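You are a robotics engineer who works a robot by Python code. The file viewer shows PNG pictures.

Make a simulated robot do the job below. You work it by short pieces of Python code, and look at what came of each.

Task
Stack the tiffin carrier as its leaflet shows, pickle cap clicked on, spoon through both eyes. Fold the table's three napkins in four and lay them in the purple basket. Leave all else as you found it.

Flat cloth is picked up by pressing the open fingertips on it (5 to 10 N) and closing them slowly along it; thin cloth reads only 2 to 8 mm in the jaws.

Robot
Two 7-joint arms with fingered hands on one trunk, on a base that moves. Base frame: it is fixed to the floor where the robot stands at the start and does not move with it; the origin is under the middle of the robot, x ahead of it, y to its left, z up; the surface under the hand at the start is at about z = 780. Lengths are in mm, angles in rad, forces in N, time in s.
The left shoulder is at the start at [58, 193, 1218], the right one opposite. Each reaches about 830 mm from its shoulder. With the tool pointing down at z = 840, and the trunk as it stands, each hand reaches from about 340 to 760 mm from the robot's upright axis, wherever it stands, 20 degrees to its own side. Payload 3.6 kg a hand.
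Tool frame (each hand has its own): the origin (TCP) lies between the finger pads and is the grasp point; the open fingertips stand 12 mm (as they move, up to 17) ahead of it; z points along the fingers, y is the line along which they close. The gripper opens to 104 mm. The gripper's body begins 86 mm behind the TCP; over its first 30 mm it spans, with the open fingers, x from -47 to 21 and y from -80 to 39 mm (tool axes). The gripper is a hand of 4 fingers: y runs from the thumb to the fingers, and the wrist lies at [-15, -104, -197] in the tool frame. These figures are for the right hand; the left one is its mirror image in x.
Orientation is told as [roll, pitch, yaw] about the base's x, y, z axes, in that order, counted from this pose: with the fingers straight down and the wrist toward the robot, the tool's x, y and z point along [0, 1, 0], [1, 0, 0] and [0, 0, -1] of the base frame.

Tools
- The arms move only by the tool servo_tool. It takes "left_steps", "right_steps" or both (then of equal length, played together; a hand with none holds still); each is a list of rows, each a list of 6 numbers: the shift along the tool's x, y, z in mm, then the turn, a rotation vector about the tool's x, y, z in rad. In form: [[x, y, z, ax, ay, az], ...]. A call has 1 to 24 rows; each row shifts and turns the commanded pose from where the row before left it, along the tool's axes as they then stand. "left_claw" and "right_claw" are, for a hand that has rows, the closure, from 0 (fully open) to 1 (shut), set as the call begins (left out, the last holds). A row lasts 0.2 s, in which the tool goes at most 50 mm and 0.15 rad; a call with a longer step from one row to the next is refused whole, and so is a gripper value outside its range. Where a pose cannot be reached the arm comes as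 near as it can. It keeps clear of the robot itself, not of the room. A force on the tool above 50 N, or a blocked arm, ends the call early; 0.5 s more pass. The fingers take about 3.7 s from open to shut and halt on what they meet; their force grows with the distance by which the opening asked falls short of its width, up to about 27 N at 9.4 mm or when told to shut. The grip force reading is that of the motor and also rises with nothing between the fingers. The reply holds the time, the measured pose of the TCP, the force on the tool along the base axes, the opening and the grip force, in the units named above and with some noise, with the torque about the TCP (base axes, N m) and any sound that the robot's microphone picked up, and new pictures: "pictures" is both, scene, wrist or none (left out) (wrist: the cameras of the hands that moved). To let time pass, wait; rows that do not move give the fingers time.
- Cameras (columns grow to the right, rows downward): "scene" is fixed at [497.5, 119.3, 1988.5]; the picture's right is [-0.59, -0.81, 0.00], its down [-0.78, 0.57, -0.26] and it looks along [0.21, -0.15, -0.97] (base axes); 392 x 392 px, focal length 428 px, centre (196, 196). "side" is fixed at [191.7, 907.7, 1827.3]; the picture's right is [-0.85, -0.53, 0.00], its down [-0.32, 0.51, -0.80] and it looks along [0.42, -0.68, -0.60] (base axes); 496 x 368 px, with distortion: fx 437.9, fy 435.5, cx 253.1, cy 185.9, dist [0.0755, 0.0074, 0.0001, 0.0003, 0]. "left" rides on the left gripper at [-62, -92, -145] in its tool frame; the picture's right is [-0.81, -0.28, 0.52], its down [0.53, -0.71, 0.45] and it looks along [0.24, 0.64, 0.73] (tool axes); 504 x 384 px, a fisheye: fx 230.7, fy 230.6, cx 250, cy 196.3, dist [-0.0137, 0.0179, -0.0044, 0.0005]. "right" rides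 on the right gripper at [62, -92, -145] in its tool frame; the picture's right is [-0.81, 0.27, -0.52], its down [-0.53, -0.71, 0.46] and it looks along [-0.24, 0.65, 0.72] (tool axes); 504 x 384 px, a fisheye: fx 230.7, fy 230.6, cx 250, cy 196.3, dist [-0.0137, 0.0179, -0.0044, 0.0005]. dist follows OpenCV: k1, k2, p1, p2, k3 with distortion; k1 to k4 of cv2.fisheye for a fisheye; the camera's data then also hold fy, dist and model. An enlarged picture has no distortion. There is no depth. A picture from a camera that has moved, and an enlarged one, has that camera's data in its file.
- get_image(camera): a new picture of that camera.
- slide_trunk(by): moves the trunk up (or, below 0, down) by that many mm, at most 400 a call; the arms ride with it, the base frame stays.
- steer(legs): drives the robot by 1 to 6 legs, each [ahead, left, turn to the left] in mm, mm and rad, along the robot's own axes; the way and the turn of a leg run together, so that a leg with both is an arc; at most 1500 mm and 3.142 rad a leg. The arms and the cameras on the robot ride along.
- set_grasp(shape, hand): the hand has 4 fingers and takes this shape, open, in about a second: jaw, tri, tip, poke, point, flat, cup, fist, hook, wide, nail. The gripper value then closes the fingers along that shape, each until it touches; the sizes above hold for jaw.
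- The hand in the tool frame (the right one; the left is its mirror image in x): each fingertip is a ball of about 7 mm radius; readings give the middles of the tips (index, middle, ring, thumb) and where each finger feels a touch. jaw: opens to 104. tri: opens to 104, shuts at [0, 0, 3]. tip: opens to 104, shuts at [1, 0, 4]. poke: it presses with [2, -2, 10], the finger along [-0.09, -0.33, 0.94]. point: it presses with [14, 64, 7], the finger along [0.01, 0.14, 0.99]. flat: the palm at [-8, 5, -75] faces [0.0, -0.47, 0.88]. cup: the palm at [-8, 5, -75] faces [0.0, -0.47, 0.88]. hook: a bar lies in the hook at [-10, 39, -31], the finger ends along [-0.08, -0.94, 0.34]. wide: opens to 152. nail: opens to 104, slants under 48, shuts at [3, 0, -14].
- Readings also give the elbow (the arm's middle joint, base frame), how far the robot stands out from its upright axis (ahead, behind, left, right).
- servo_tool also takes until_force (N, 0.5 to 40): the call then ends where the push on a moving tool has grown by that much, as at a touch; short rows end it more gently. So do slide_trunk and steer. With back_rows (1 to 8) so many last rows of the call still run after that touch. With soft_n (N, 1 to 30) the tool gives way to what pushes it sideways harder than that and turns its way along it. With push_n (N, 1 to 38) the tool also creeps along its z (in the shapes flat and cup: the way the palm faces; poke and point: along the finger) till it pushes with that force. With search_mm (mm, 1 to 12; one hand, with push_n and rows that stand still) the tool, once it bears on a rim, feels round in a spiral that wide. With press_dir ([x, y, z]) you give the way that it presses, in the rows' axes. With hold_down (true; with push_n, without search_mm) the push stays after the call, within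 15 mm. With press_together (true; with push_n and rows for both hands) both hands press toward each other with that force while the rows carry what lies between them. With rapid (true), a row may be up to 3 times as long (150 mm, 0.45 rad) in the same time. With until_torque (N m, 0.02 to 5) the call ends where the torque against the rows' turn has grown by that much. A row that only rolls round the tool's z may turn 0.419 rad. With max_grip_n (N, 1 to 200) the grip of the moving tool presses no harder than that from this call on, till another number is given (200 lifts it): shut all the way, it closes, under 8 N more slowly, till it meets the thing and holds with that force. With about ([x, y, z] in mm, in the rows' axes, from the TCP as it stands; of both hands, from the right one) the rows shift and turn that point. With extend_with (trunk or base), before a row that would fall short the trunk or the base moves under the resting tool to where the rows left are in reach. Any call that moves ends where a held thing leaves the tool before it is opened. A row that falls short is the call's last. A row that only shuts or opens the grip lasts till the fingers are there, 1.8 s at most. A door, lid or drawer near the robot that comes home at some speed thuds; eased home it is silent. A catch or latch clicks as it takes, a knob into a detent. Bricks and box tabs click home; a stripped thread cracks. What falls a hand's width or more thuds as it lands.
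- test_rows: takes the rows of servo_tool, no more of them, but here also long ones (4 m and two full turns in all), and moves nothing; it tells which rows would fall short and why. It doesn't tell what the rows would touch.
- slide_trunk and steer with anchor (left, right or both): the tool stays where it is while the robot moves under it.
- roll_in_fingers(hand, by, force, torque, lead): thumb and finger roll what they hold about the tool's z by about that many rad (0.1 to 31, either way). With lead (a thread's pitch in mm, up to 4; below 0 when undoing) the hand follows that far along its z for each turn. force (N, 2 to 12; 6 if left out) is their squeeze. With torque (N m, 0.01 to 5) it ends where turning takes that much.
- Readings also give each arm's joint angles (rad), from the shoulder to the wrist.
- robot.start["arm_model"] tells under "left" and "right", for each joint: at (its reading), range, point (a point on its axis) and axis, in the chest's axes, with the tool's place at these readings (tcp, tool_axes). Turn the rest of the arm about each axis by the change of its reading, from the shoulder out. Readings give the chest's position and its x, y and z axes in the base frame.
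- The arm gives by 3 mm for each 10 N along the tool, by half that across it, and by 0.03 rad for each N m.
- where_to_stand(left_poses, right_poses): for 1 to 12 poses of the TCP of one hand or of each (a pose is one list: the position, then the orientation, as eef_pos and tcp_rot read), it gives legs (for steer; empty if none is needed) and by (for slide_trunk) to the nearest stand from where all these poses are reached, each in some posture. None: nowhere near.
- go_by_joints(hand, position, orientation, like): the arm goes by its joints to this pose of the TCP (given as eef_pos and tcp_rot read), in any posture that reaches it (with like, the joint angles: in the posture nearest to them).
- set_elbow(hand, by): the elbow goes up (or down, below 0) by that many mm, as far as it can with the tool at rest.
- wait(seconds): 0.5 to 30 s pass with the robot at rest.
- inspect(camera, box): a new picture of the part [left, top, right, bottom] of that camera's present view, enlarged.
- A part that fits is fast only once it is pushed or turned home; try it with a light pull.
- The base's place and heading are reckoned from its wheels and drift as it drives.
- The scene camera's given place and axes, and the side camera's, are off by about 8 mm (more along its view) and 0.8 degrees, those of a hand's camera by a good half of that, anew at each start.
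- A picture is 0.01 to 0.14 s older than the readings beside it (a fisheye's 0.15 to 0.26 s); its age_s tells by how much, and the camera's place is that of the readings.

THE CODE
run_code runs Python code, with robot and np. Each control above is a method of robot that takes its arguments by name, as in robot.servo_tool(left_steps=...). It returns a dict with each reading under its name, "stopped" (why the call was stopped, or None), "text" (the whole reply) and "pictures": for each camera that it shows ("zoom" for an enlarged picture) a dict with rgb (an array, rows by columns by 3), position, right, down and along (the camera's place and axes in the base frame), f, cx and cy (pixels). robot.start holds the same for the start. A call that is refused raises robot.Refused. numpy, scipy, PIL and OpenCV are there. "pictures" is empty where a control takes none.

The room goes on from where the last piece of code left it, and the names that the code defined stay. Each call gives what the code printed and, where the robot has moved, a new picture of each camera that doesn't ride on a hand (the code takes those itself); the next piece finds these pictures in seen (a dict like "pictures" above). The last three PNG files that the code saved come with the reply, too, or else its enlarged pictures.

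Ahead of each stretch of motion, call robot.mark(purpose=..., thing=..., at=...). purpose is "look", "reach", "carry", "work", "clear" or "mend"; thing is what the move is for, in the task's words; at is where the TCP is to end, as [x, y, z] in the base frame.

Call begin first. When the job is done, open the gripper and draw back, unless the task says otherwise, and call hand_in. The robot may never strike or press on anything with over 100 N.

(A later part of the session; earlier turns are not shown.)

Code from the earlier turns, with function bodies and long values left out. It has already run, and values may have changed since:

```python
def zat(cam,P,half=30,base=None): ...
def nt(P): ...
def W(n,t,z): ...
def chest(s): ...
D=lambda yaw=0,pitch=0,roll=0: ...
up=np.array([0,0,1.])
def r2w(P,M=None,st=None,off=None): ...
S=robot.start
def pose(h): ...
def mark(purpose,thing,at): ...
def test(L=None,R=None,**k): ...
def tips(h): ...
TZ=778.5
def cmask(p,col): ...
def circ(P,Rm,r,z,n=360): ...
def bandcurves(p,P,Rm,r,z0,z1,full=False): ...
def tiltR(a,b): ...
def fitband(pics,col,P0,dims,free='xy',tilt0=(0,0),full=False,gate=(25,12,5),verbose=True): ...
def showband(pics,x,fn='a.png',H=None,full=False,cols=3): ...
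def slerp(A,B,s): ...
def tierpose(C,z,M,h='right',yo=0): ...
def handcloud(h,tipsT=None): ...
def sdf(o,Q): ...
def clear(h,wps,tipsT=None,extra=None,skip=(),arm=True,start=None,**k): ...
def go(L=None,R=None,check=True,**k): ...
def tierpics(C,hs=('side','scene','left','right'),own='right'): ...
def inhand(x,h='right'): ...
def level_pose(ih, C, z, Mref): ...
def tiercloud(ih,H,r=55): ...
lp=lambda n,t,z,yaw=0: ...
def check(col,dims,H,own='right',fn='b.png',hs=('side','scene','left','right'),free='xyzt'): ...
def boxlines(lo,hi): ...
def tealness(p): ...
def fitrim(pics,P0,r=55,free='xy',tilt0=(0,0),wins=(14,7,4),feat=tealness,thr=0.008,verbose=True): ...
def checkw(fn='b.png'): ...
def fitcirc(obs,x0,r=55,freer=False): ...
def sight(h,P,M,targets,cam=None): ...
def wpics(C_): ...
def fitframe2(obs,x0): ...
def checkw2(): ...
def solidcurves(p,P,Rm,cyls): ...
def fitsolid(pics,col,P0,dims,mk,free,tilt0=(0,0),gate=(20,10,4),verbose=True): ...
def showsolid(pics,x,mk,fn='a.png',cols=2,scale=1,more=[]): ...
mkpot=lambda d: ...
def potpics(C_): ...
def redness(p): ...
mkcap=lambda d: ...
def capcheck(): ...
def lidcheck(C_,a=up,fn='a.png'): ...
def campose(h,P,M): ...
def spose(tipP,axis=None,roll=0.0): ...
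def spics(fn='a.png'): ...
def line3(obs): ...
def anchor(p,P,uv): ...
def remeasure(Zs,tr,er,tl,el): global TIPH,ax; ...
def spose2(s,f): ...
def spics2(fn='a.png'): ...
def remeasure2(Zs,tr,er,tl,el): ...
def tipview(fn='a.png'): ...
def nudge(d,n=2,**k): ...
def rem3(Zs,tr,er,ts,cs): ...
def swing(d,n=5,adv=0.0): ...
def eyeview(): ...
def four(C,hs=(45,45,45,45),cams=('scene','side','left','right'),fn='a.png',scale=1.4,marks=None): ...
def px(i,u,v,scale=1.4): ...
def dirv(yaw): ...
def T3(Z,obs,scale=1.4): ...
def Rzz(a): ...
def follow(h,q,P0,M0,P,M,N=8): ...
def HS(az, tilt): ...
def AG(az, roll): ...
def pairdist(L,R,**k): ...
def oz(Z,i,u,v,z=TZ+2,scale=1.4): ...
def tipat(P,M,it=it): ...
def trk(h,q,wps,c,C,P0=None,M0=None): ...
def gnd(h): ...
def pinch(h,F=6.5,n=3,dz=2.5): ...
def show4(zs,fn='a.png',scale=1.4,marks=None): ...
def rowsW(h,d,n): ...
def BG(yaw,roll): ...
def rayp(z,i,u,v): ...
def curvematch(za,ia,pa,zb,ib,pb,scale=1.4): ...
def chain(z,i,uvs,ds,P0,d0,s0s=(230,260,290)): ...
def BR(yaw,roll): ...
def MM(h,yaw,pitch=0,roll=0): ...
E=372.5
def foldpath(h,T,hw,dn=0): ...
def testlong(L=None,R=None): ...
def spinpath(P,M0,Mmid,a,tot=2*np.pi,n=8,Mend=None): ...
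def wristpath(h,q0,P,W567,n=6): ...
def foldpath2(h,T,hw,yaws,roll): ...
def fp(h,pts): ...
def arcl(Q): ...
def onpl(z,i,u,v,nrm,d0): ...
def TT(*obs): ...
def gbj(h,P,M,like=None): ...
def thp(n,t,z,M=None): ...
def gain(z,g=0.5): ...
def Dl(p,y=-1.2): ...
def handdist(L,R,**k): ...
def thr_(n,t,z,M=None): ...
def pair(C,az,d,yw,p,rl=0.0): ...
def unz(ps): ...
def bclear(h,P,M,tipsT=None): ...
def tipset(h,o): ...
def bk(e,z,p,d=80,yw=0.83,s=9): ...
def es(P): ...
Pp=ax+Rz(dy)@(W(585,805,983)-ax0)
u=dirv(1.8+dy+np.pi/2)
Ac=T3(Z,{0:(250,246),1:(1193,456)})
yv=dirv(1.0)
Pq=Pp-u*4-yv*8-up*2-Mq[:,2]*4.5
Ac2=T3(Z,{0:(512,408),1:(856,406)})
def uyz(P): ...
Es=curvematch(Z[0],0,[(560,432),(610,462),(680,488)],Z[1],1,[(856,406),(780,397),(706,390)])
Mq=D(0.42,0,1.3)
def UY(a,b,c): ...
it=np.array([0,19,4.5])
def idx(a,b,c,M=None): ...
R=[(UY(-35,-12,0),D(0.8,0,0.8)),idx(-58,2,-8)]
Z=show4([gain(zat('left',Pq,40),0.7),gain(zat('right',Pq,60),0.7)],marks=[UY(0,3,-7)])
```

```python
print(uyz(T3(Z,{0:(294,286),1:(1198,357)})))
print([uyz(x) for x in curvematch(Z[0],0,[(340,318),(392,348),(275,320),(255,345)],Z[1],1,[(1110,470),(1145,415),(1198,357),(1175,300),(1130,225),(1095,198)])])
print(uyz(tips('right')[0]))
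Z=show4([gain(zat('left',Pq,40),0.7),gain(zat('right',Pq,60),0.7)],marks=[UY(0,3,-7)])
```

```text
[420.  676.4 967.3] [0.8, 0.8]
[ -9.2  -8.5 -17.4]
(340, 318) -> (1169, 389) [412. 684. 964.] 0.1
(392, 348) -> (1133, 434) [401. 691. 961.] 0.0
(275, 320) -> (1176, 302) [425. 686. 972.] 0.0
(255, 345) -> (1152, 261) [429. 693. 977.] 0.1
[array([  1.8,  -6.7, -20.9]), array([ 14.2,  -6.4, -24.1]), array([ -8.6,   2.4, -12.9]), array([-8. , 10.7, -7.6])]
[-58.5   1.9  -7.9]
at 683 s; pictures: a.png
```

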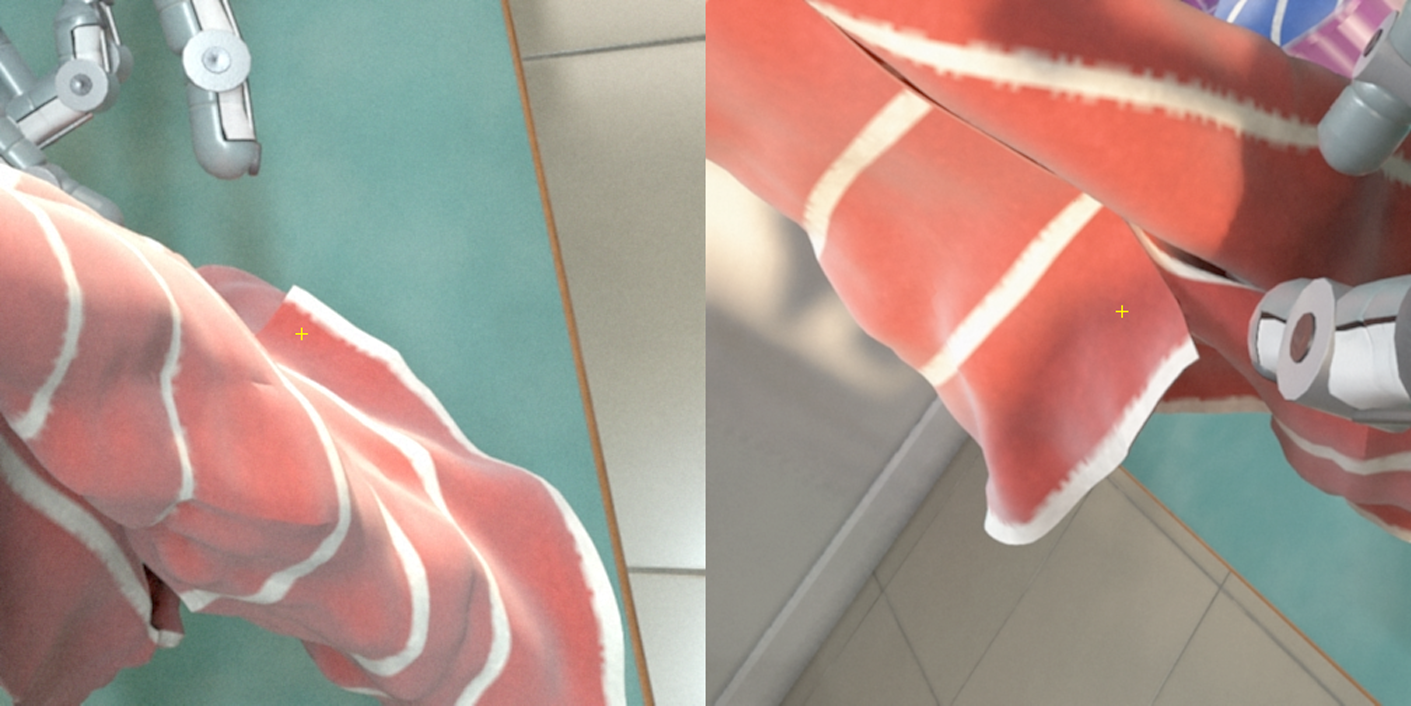

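```python
for uv in [(1160,255),(1260,290),(1200,335),(1260,400),(1400,290)]:
    print(uv,[uyz(onpl(Z[1],1,*uv,yv,Pq@yv+d)) for d in (15,25,40)])
for uv in [(205,266),(245,270),(282,290)]:
    print('L',uv,[uyz(oz(Z,0,*uv,Pq[2]+d)) for d in (-30,-60,-100)])
Mq=D(0.7,0.85,1.4)
Pn=UY(8,6,-14)-Mq[:,2]*4.5
print([uyz(Pq+Mq[:,k]*10)/10 for k in range(3)])
R=[(Pn-u*45-yv*12,Mq),(Pn,Mq),(W(470,620,1060),D(0.4,0.5,0.9)),(W(470,520,1130),D(0.2,0.1,0.2))]
testlong(R=R); c_,C_=r2w(*chest(S)); trk('right',np.array(S['right_joint angles']),[(str(i),P,M) for i,(P,M) in enumerate(R)],c_,C_)
hc=handcloud('right'); Q=hc[:,:3]@Mq.T+Pn; print([uyz(q).round().tolist() for q in Q[[0,2,4,6,3,5,7,24,26,28,30]]])
```

```text
(1160, 255) [array([ -7.8,  15. , -10.4]), array([ -2.6,  25. , -16.6]), array([  5.2,  40. , -26. ])]
(1260, 290) [array([-15.1,  15. , -32.4]), array([-10.3,  25. , -39.9]), array([ -3.1,  40. , -51. ])]
(1200, 335) [array([  1.2,  15. , -31.7]), array([  7. ,  25. , -39.1]), array([ 15.5,  40. , -50.2])]
(1260, 400) [array([  5.4,  15. , -55.4]), array([ 11.3,  25. , -64.1]), array([ 20.2,  40. , -77.1])]
(1400, 290) [array([-34.9,  15. , -55.3]), array([-31.2,  25. , -64. ]), array([-25.6,  40. , -77.1])]
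L (205, 266) [array([-35.8,  -4. , -30. ]), array([-46.9,  -8.3, -60. ]), array([ -61.7,  -14. , -100. ])]
L (245, 270) [array([-26.4,  -8. , -30. ]), array([-36.7, -12.5, -60. ]), array([ -50.6,  -18.6, -100. ])]
L (282, 290) [array([-15.9,  -7.7, -30. ]), array([-25.5, -12.3, -60. ]), array([ -38.3,  -18.3, -100. ])]
[array([-0.1,  0.8,  0.7]), array([-0.2,  0.6, -0.8]), array([ 1. ,  0.2, -0.1])]
every row is in reach
right 0 0.0 [1.2, 0.72, -0.83, 1.43, 1.99, -1.5, 0.81] el [ 265.  365. 1059.] wr [ 533.  475. 1062.]
right 1 0.0 [1.15, 0.74, -0.84, 1.61, 1.96, -1.39, 0.92] el [ 253.  361. 1050.] wr [ 502.  509. 1062.]
right 2 0.0 [1.36, 0.9, -0.73, 1.72, 1.82, -1.45, 0.79] el [ 257.  323. 1114.] wr [ 498.  454. 1207.]
right 3 0.0 [1.57, 1.14, -0.68, 2.07, 1.47, -1.56, 0.7] el [ 217.  279. 1181.] wr [ 397.  450. 1330.]
[[4.0, 18.0, -28.0], [-10.0, 18.0, -30.0], [-23.0, 19.0, -32.0], [-37.0, 20.0, -34.0], [-51.0, 17.0, -32.0], [-65.0, 15.0, -30.0], [-79.0, 12.0, -29.0], [11.0, -8.0, 1.0], [-4.0, -13.0, 6.0], [-19.0, -18.0, 12.0], [-34.0, -24.0, 17.0]]
at 683 s; pictures: scene, side
```

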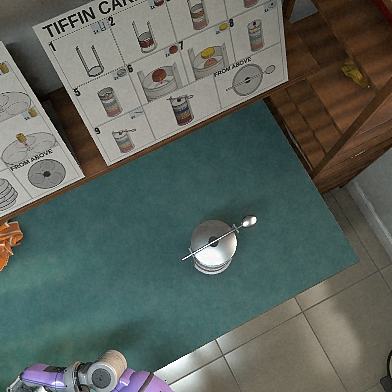

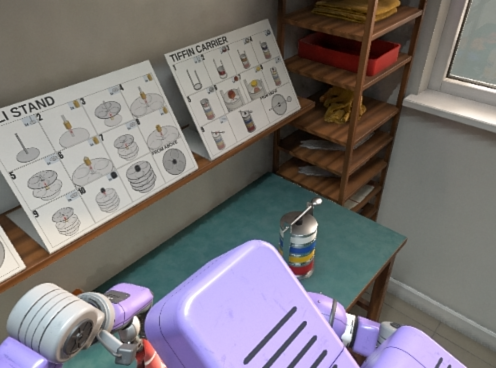

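```python
Mq=D(0.7,1.2,1.45)
Pn=UY(7,1,-15)-Mq[:,2]*4.5
hc=handcloud('right'); Q=hc[:,:3]@Mq.T+Pn; print([uyz(q).round().tolist() for q in Q[[0,2,4,6,3,5,7,24,26,28,30]]])
R=[(Pn-u*48-yv*14,Mq),(Pn-u*15-yv*5,Mq),(Pn,Mq)]
testlong(R=R+[(W(470,620,1060),D(0.4,0.6,0.9)),(W(470,520,1130),D(0.2,0.1,0.2))])
go(R=R,v=12,w=0.12,hold=2)
Z=show4([gain(zat('left',Pq,40),0.7),gain(zat('right',Pq,60),0.7)],marks=[UY(7,4,-15)])
```

```text
[[5.0, 8.0, -33.0], [-8.0, 7.0, -36.0], [-22.0, 6.0, -40.0], [-35.0, 5.0, -43.0], [-49.0, 2.0, -42.0], [-63.0, -1.0, -42.0], [-77.0, -3.0, -41.0], [8.0, -7.0, 4.0], [-7.0, -11.0, 9.0], [-22.0, -16.0, 14.0], [-38.0, -20.0, 19.0]]
every row is in reach
right nt [414.8 690.2 970. ] rpy [1.449, 1.199, 0.696] F [ 0.4 -0.1  0.5] T [-0.05, 0.0, 0.03] open 25.2 g 0.1 q [1.25, 0.72, -0.94, 1.55, 1.97, -1.53, 1.23] el [ 275.4  366.3 1064. ]
t 686.2 stopped: None [('left_mean force', [-0.25, 0.01, 0.43]), ('right_mean force', [0.27, -0.13, 0.53]), ("right joints allow a turn about the tool's z of", [1.222, -2.269])]
at 686 s; pictures: scene, side, a.png
```

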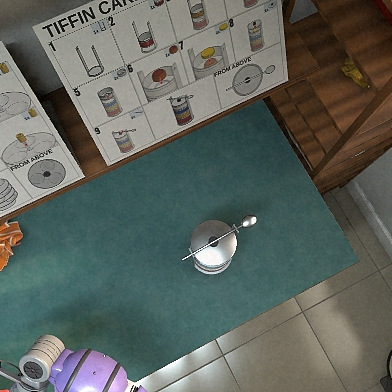

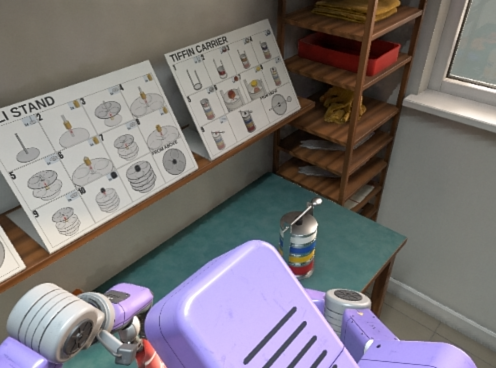

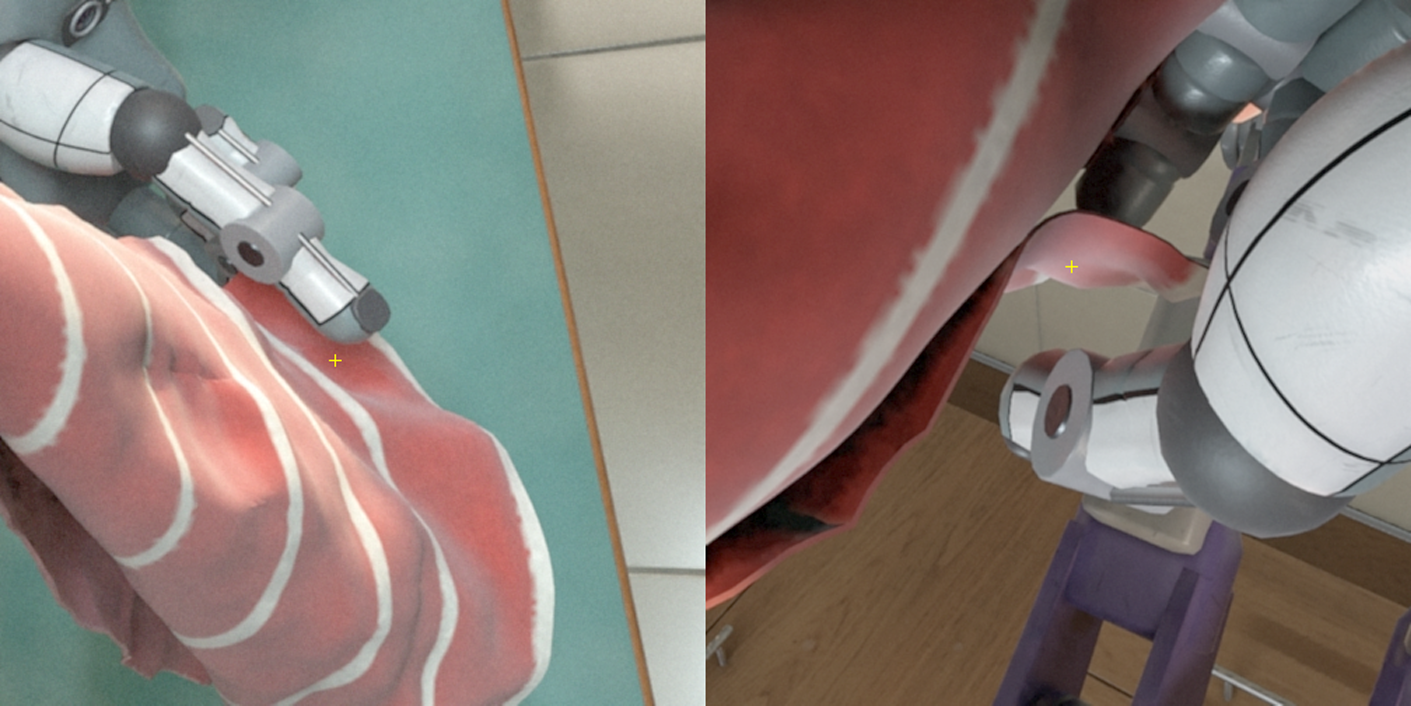

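```python
go(R=[(Pn+yv*3+u*1,Mq)],rc=1.0,N=6,max_grip_n=15); print(S['right_fingertips'])
Z=show4([gain(zat('left',Pq,40),0.7),gain(zat('right',Pq,60),0.6)])
```

```text
right nt [415.5 693.7 970.2] rpy [1.449, 1.199, 0.698] F [0.4 0.1 0.3] T [-0.05, 0.01, 0.03] open 0.0 g 14.6 q [1.25, 0.71, -0.94, 1.54, 1.96, -1.53, 1.23] el [ 277.   368.5 1064. ]
t 690.7 stopped: None [("right joints allow a turn about the tool's z of", [1.222, -2.269])]
[[1.3, 5.1, 5.1], [-8.4, -2.1, -58.0], [-24.8, -4.1, -64.3], [-0.7, -7.9, 4.1]]
at 691 s; pictures: scene, side, a.png
```

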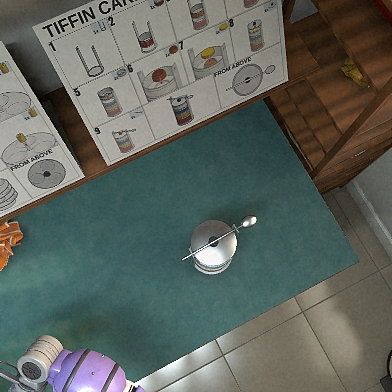

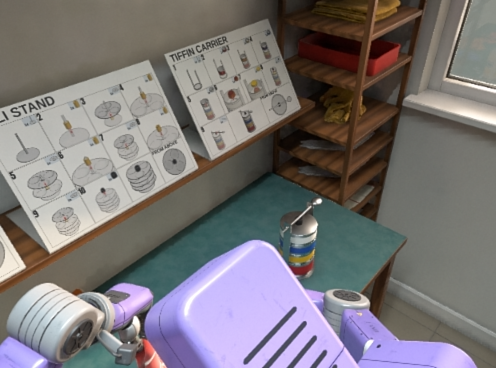

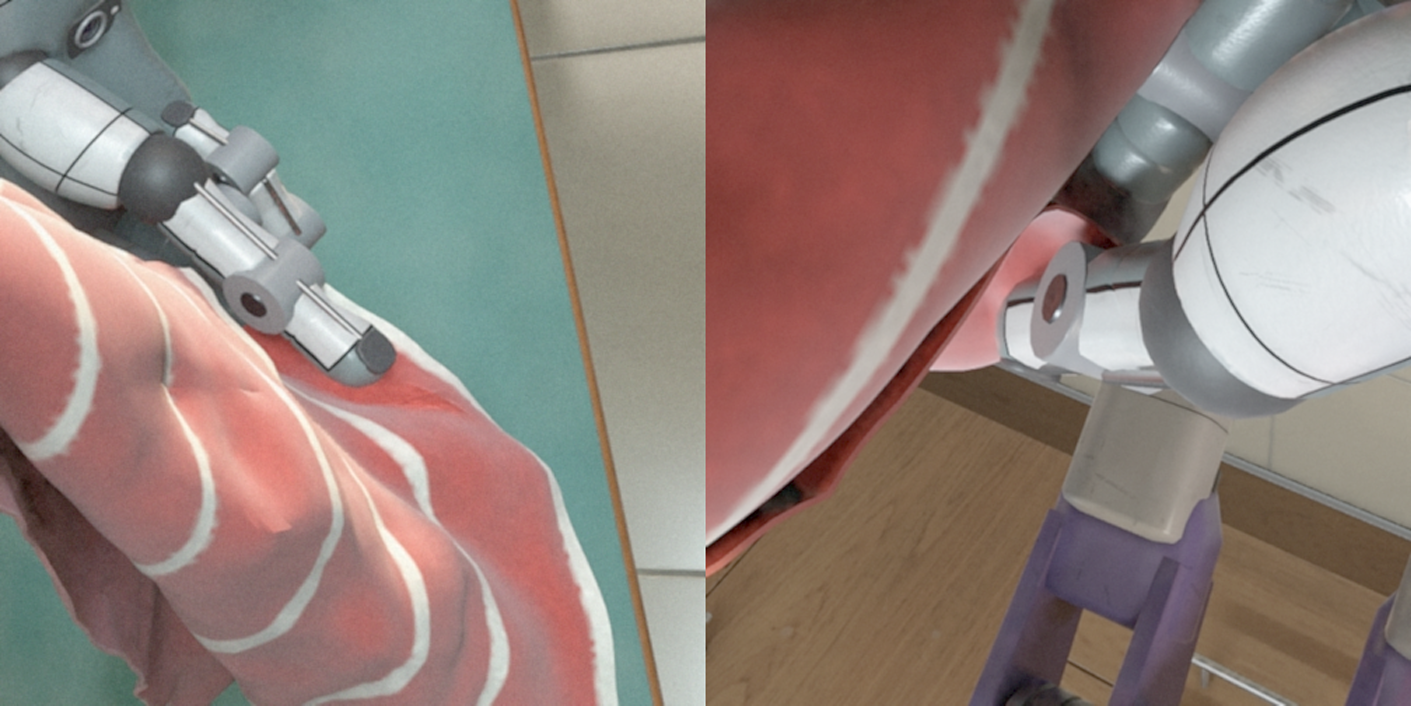

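```python
T=720
def two(C,v,Ml,Mr): C=W(*C); v=W(*v)-W(0,0,0); return (C-v/2,Ml),(C+v/2,Mr)
sp=[two((420,712,1100),(-25,-130,-198),D(-0.9,0.1,-0.1),D(0.52,0.95,1.02)),
    two((385,716,1112),(-10,-212,-102),D(-0.55,0.3,-0.2),D(0.33,0.7,0.52)),
    two((335,720,1112),(0,-238,0),MM('left',0.25,0.45,0.3),MM('right',0.2,0.45,0.1))]
L,R=unz(sp)
test(L,R,v=25,w=0.1); pairdist(L,R,v=25,w=0.1); handdist(L,R,v=25,w=0.1)
c_,C_=r2w(*chest(S))
for h,x in (('left',L),('right',R)): trk(h,np.array(S[h+'_joint angles']),[(str(i),P,M) for i,(P,M) in enumerate(x)],c_,C_)
```

```text
15 rows every row is in reach
left fingertips at the last pose, as now bent (base frame): [[467.0, 771.0, 1108.0], [496.0, 789.0, 1162.0], [502.0, 806.0, 1164.0], [457.0, 779.0, 1113.0]]
right fingertips at the last pose, as now bent (base frame): [[430.0, 542.0, 1105.0], [451.0, 527.0, 1164.0], [451.0, 509.0, 1170.0], [418.0, 540.0, 1112.0]]
[246, 240, 237, 236, 235, 230, 228, 228, 231, 233, 231, 230, 232, 236, 237]
hand gap [153, 151, 148, 148, 148, 147, 150, 157, 165, 170, 173, 161, 148, 140, 138]
left 0 0.0 [1.99, 0.59, -0.94, 1.93, 1.64, -1.63, 0.5] el [ 344. 1094. 1238.] wr [ 407.  865. 1403.]
left 1 0.0 [1.96, 0.74, -0.98, 2.1, 1.71, -1.72, 0.92] el [ 319. 1133. 1229.] wr [ 381.  891. 1376.]
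left 2 0.0 [1.85, 0.91, -1.0, 2.34, 1.74, -1.66, 1.34] el [ 283. 1172. 1207.] wr [ 339.  913. 1323.]
right 0 0.0 [1.33, 0.82, -0.89, 1.69, 1.89, -1.6, 1.02] el [ 268.  343. 1093.] wr [ 506.  501. 1139.]
right 1 0.0 [1.5, 0.95, -0.84, 2.01, 1.77, -1.71, 1.03] el [ 261.  315. 1143.] wr [ 440.  513. 1254.]
right 2 0.0 [1.75, 0.93, -0.83, 2.36, 1.71, -1.91, 1.25] el [ 278.  319. 1190.] wr [ 333.  565. 1333.]
at 691 s; pictures: scene, side
```

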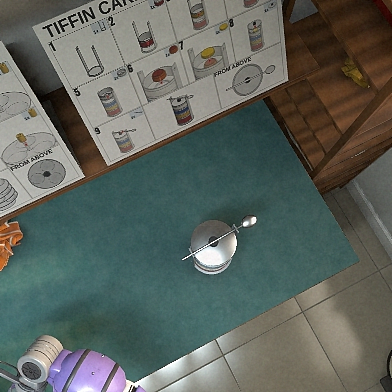

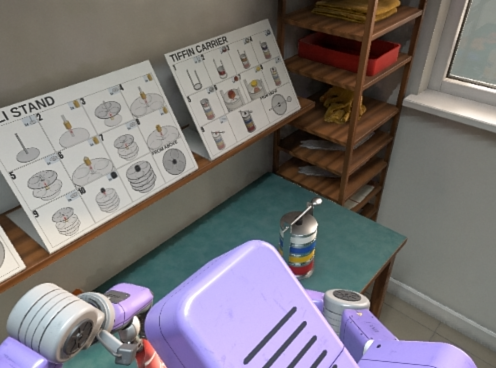

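```python
sp[-1]=two((335,720,1112),(0,-240,0),MM('left',0.25,0.42,0.3),MM('right',0.2,0.42,0.25))
L,R=unz(sp)
mark('work','red napkin',R[-1][0])
go(L,R,v=22,w=0.09,hold=3)
Cc=W(335,720,960)
Z=show4([gain(zat('left',Cc,130),0.7),gain(zat('right',Cc,130),0.7),gain(zat('left',pose('left')[0]-up*20,65),0.7),gain(zat('right',pose('left')[0]-up*20,40),0.7)])
```

```text
left nt [ 334.3  839.4 1112.6] rpy [-0.3, 0.426, -0.252] F [ 0.5 -0.3  0.7] T [0.09, 0.06, -0.01] open 0.0 g 15.2 q [1.85, 0.92, -0.99, 2.36, 1.73, -1.65, 1.34] el [ 296.1 1172.4 1207. ]
right nt [ 335.3  599.1 1111.3] rpy [0.253, 0.422, 0.204] F [0.3 0.  0.3] T [-0.02, 0.05, 0.01] open 0.0 g 15.4 q [1.66, 1.05, -0.75, 2.38, 1.74, -1.77, 1.22] el [ 245.8  294.  1184. ]
t 694.4 stopped: None [('left_mean force', [0.45, -0.48, 0.75]), ('right_mean force', [0.21, -0.06, 0.38]), ("left joints allow a turn about the tool's z of", [3.84, -2.443]), ("right joints allow a turn about the tool's z of", [2.443, -3.84])]
at 695 s; pictures: scene, side, a.png
```

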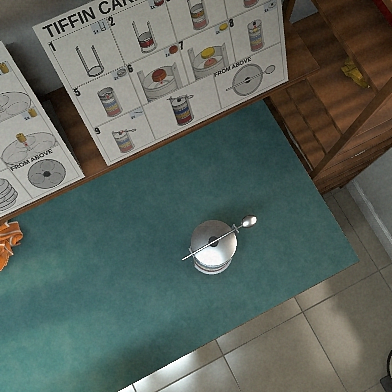

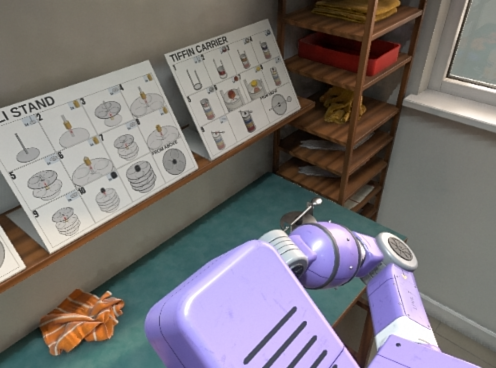

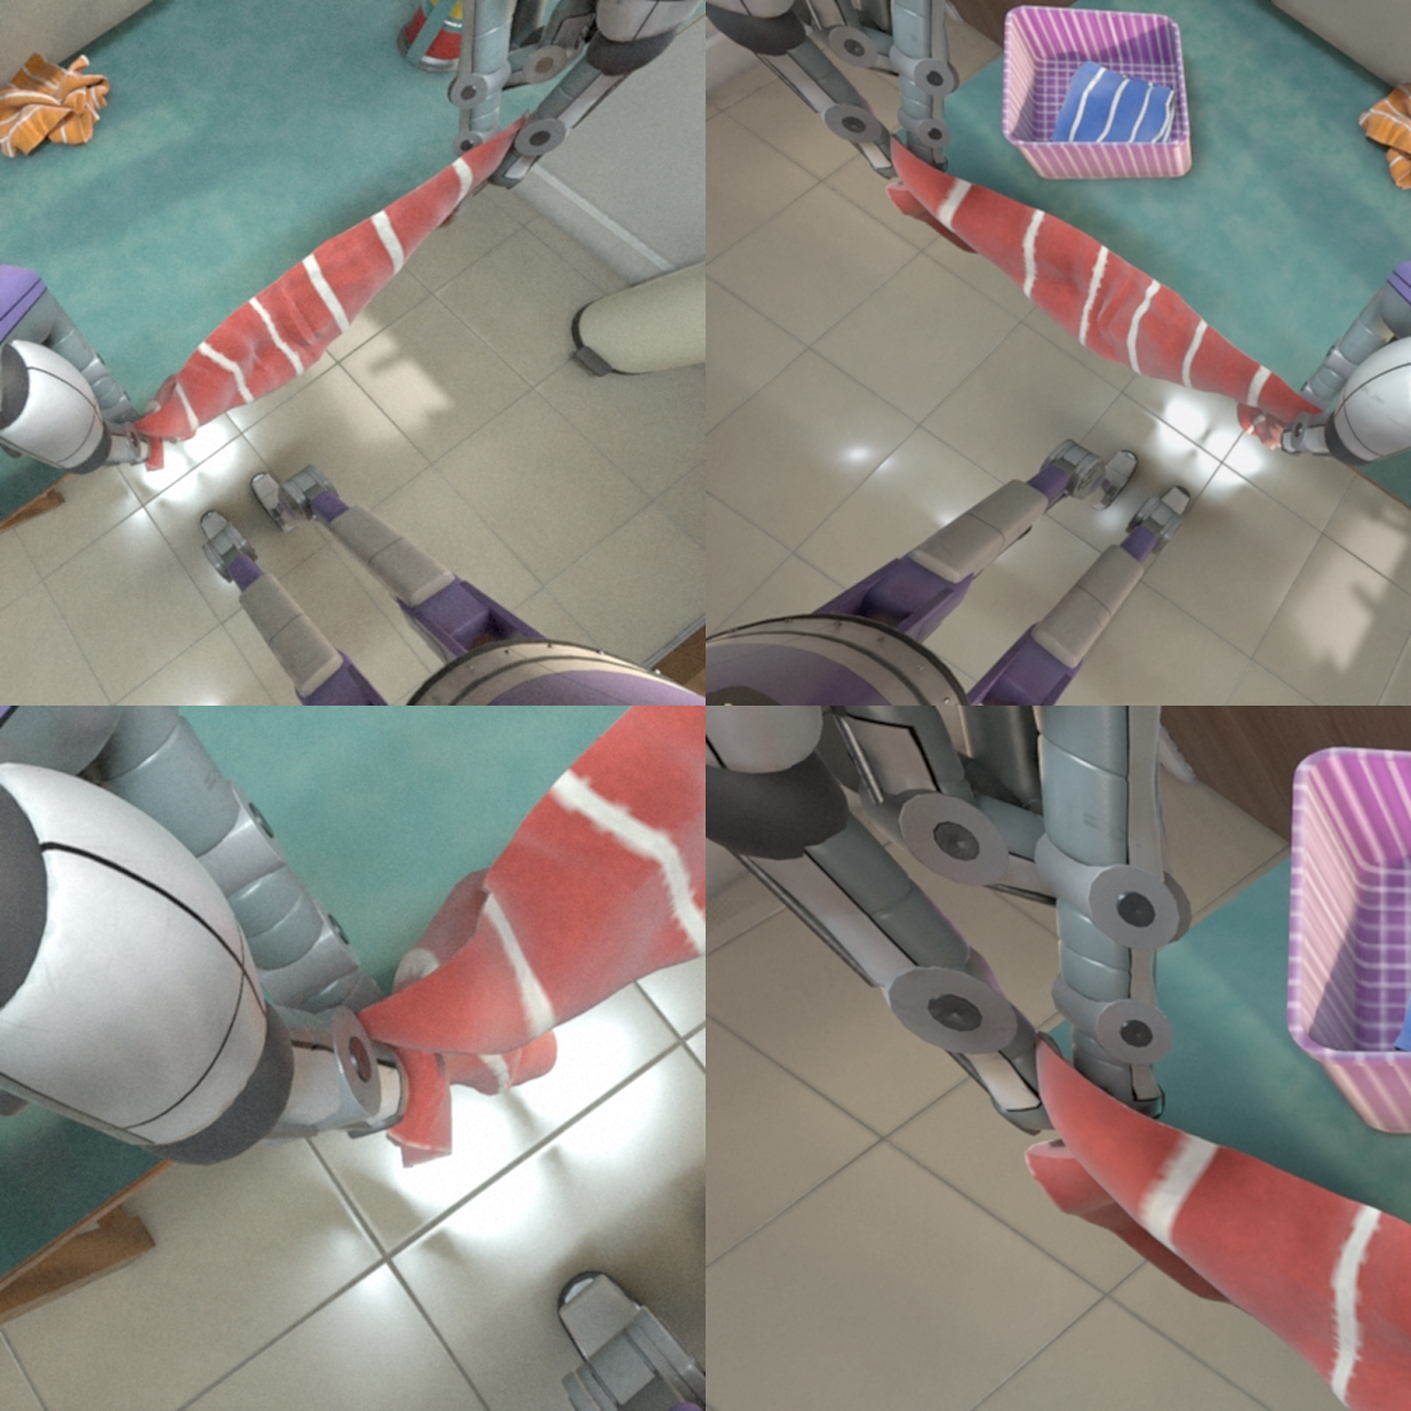

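```python
def fq(x,z,p,d=248,dz=-6,dt=0,rl=(0.3,0.25)):
    return (W(E+x,T+dt+d/2,TZ+z+dz/2),MM('left',0.25,p,rl[0])),(W(E+x,T+dt-d/2,TZ+z-dz/2),MM('right',0.2,p,rl[1]))
ps=[fq(-58,315,0.56,245,-3),fq(-62,262,0.6),fq(-40,252,0.52),fq(10,252,0.3),fq(52,250,0.08)]
L,R=unz(ps); test(L,R,v=20,w=0.08)
mark('work','red napkin',R[-1][0])
go(L,R,v=20,w=0.08,hold=3)
Cc=W(E,720,850)
Z=show4([gain(zat('left',Cc+up*50,110),0.7),gain(zat('right',Cc+up*50,110),0.7),gain(zat('left',W(E,720,760),70),0.7),gain(zat('right',W(E,720,760),70),0.7)])
```

```text
13 rows every row is in reach
left fingertips at the last pose, as now bent (base frame): [[559.0, 761.0, 1022.0], [569.0, 788.0, 1079.0], [574.0, 805.0, 1081.0], [548.0, 769.0, 1022.0]]
right fingertips at the last pose, as now bent (base frame): [[519.0, 523.0, 1027.0], [518.0, 499.0, 1086.0], [516.0, 479.0, 1090.0], [506.0, 521.0, 1029.0]]
left nt [ 425.3  844.6 1025.9] rpy [-0.302, 0.073, -0.248] F [0.1 0.  0.5] T [0.04, 0.04, 0.0] open 0.0 g 15.2 q [1.56, 1.04, -1.1, 2.36, 1.14, -1.26, 1.14] el [ 258.3 1195.  1157. ]
right nt [ 424.6  595.9 1031.9] rpy [0.246, 0.082, 0.197] F [0.2 0.  0.2] T [-0.01, 0.04, 0.01] open 0.0 g 14.7 q [1.34, 1.15, -0.81, 2.38, 1.18, -1.35, 1.01] el [ 206.6  279.  1146. ]
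t 699.0 stopped: None [('left_mean force', [0.08, -0.17, 0.41]), ('right_mean force', [0.16, 0.02, 0.23]), ("left joints allow a turn about the tool's z of", [3.84, -1.92]), ("right joints allow a turn about the tool's z of", [2.618, -3.84])]
at 699 s; pictures: scene, side, a.png
```

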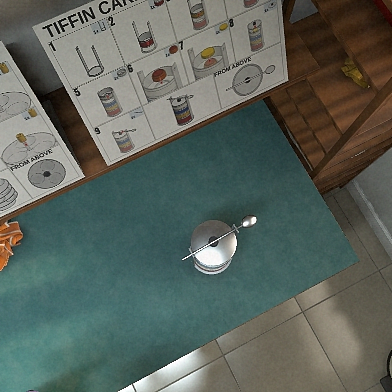

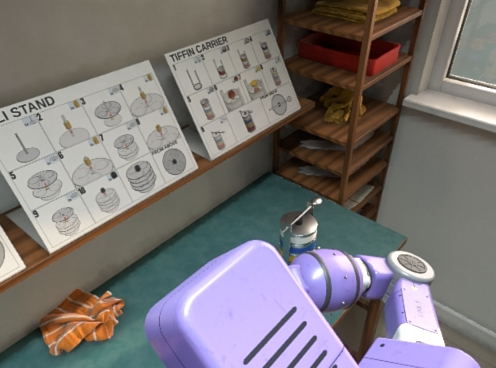

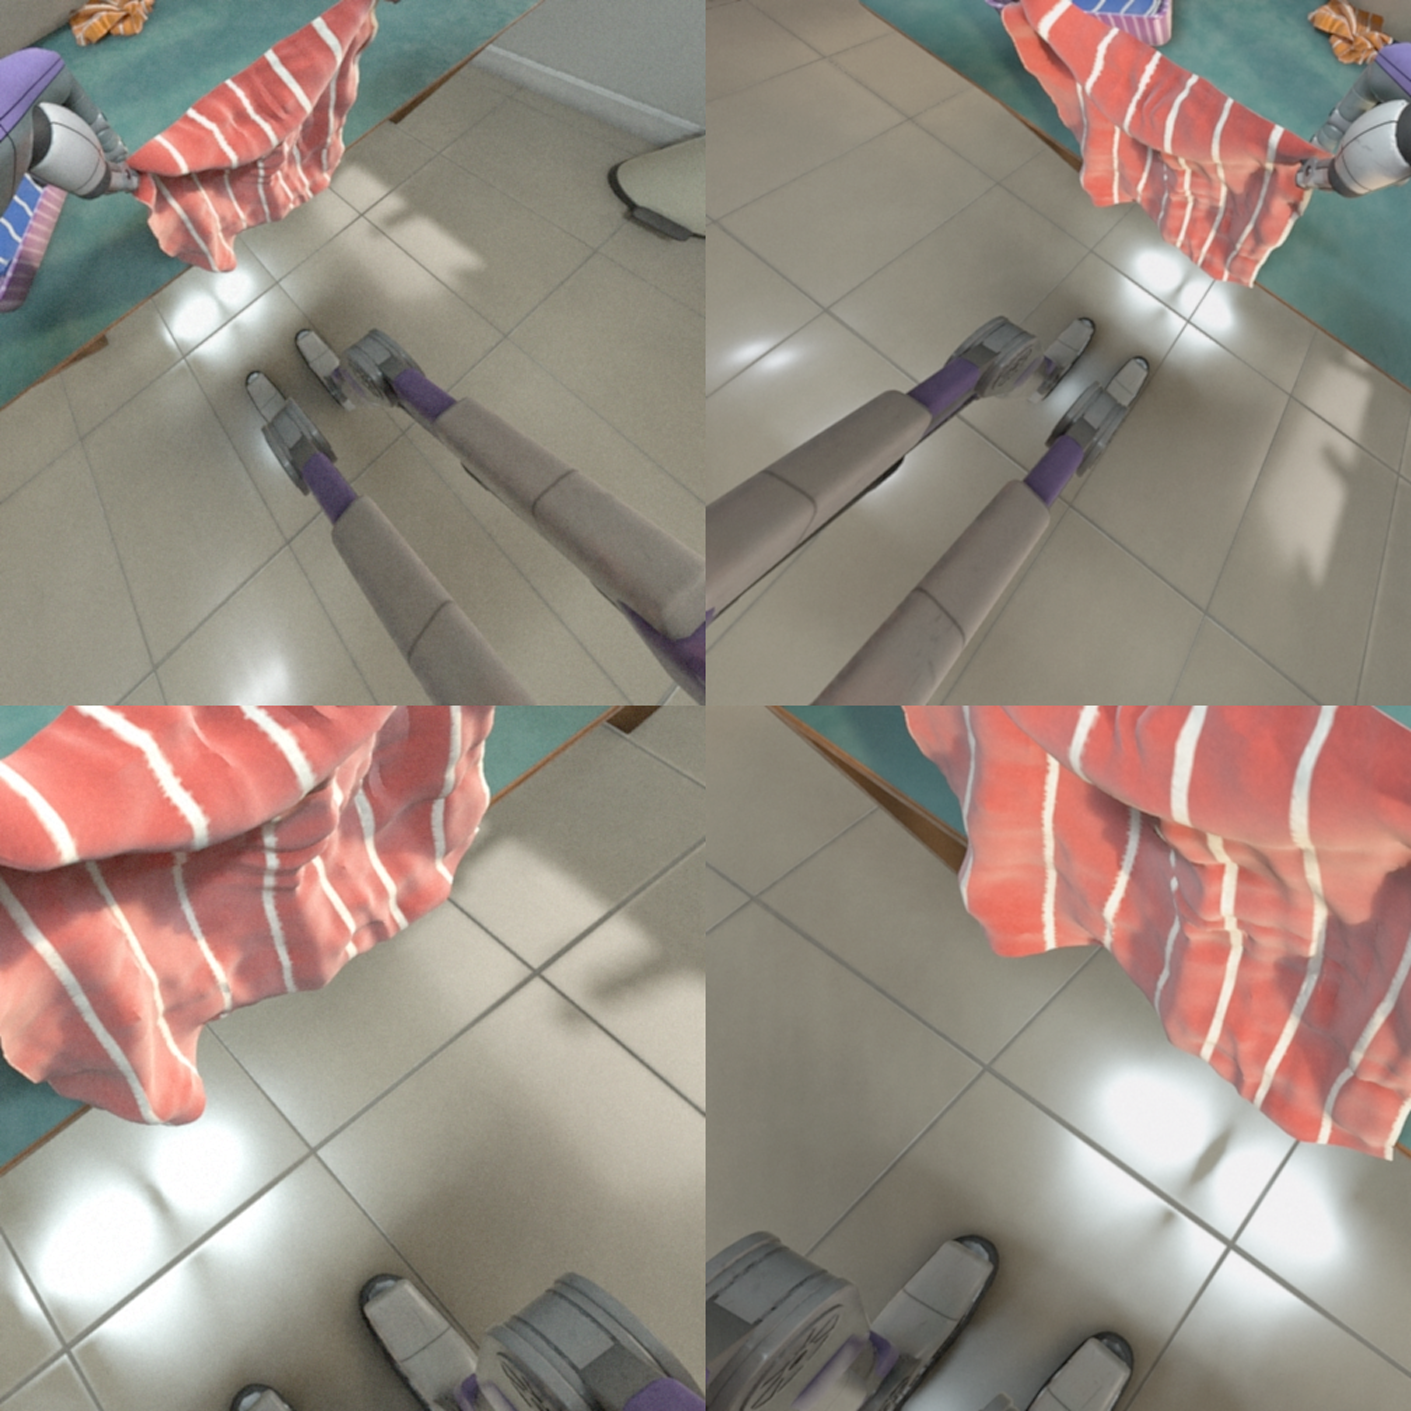

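```python
for a,b in [((152,1120),(965,885)),((200,1090),(1048,948)),((225,1010),(1108,945)),((290,992),(1160,1005)),((352,955),(1205,1060)),((403,925),(1260,1100)),((450,890),(1322,1142)),((478,830),(1390,1158))]: T3(Z,{2:a,3:b})
print([nt(oz(Z,2,40,1082,z)) for z in (760,782,800)])
Z=show4([gain(zat('left',W(E,840,790),45),0.7),gain(zat('right',W(E,840,790),30),0.7),gain(zat('left',W(420,830,980),60),0.7),gain(zat('right',W(420,830,960),50),0.7)])
```

```text
[349.6 814.9 796.3] [2.1, 2.1]
[348.9 780.2 745.4] [3.0, 3.0]
[366.9 747.8 772.2] [0.5, 0.5]
[357.8 709.2 753.1] [2.0, 2.0]
[351.3 670.5 756. ] [0.4, 0.4]
[349.4 634.5 749.4] [1.2, 1.2]
[349.7 593.8 738.4] [1.9, 1.9]
[362.7 557.9 746.7] [0.4, 0.4]
[array([393.1, 848.5, 760. ]), array([390.4, 848.6, 782. ]), array([388.2, 848.7, 800. ])]
at 699 s; pictures: a.png
```

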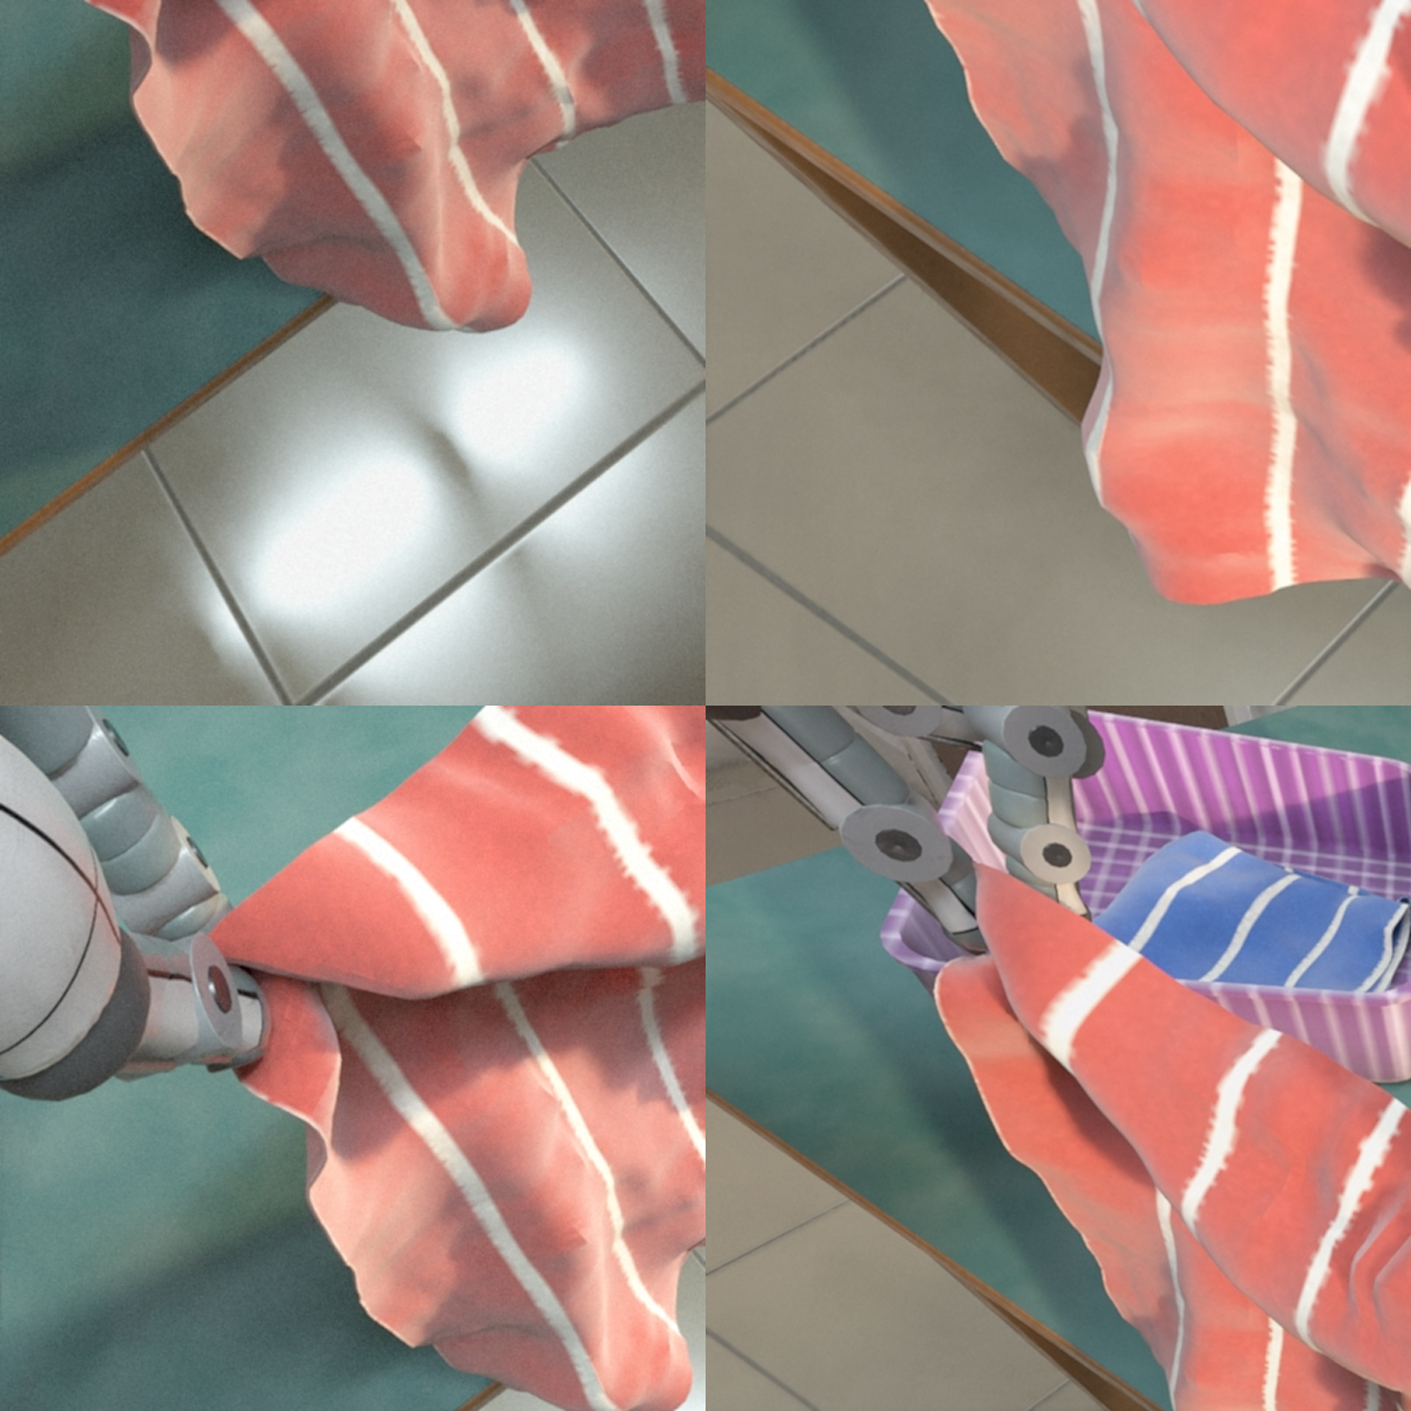

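```python
for a,b in [((445,328),(1100,500)),((517,245),(1283,587)),((568,137),(1408,590))]: T3(Z,{0:a,1:b})
print('side edge')
Es=curvematch(Z[2],2,[(245,1075),(290,1110),(325,1150),(310,1195),(335,1245),(362,1305),(412,1345)],Z[3],3,[(940,965),(936,1000),(965,1060),(1000,1140),(1040,1185),(1085,1260),(1118,1320),(1145,1360),(1170,1405)])
```

```text
[345.2 813.2 778.6] [0.8, 0.8]
[352.1 777.2 750.1] [0.1, 0.1]
[365.5 747.  769.6] [0.1, 0.1]
side edge
(245, 1075) -> (940, 965) [ 405.  849. 1013.] 3.4
(290, 1110) -> (939, 972) [ 400.  846. 1012.] 0.0
(325, 1150) -> (944, 1017) [ 395.  845. 1002.] 0.0
(310, 1195) -> (960, 1050) [395. 851. 986.] 0.1
(335, 1245) -> (989, 1115) [391. 852. 962.] 0.0
(362, 1305) -> (1059, 1216) [388. 855. 910.] 0.0
(412, 1345) -> (1108, 1301) [382. 851. 864.] 0.1
at 699 s; pictures: none, as the robot has not moved
```

```python
ps=[fq(10,250,0.3,250,-10),fq(-12,240,0.4,252,-30),fq(0,232,0.34,253,-40),fq(55,231,0.08,254,-40)]
L,R=unz(ps); test(L,R,v=16,w=0.08)
go(L,R,v=16,w=0.08,hold=3)
Z=show4([gain(zat('left',Cc+up*60,90),0.7),gain(zat('right',Cc+up*60,90),0.7),gain(zat('left',W(E,760,760),70),0.7),gain(zat('right',W(E,720,760),70),0.7)])
```

```text
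11 rows every row is in reach
left fingertips at the last pose, as now bent (base frame): [[561.0, 763.0, 986.0], [571.0, 789.0, 1043.0], [577.0, 807.0, 1045.0], [550.0, 771.0, 986.0]]
right fingertips at the last pose, as now bent (base frame): [[522.0, 519.0, 1024.0], [520.0, 495.0, 1084.0], [519.0, 475.0, 1087.0], [509.0, 518.0, 1026.0]]
left nt [427.3 847.  989. ] rpy [-0.3, 0.084, -0.252] F [-0.   0.1  0.3] T [0.01, 0.02, 0.0] open 0.0 g 15.0 q [1.48, 1.05, -1.15, 2.34, 1.04, -1.19, 1.12] el [ 250.9 1196.9 1143. ]
right nt [ 428.   592.7 1028.9] rpy [0.255, 0.077, 0.197] F [-0.   0.2  0.3] T [-0.05, 0.03, -0.01] open 0.0 g 14.7 q [1.34, 1.16, -0.83, 2.36, 1.18, -1.31, 1.0] el [ 202.   276.3 1149. ]
t 701.9 stopped: None [('left_mean force', [0.13, 0.21, 0.29]), ('right_mean force', [0.06, 0.04, 0.23]), ("left joints allow a turn about the tool's z of", [3.84, -1.92]), ("right joints allow a turn about the tool's z of", [2.618, -3.84])]
at 702 s; pictures: scene, side, a.png
```

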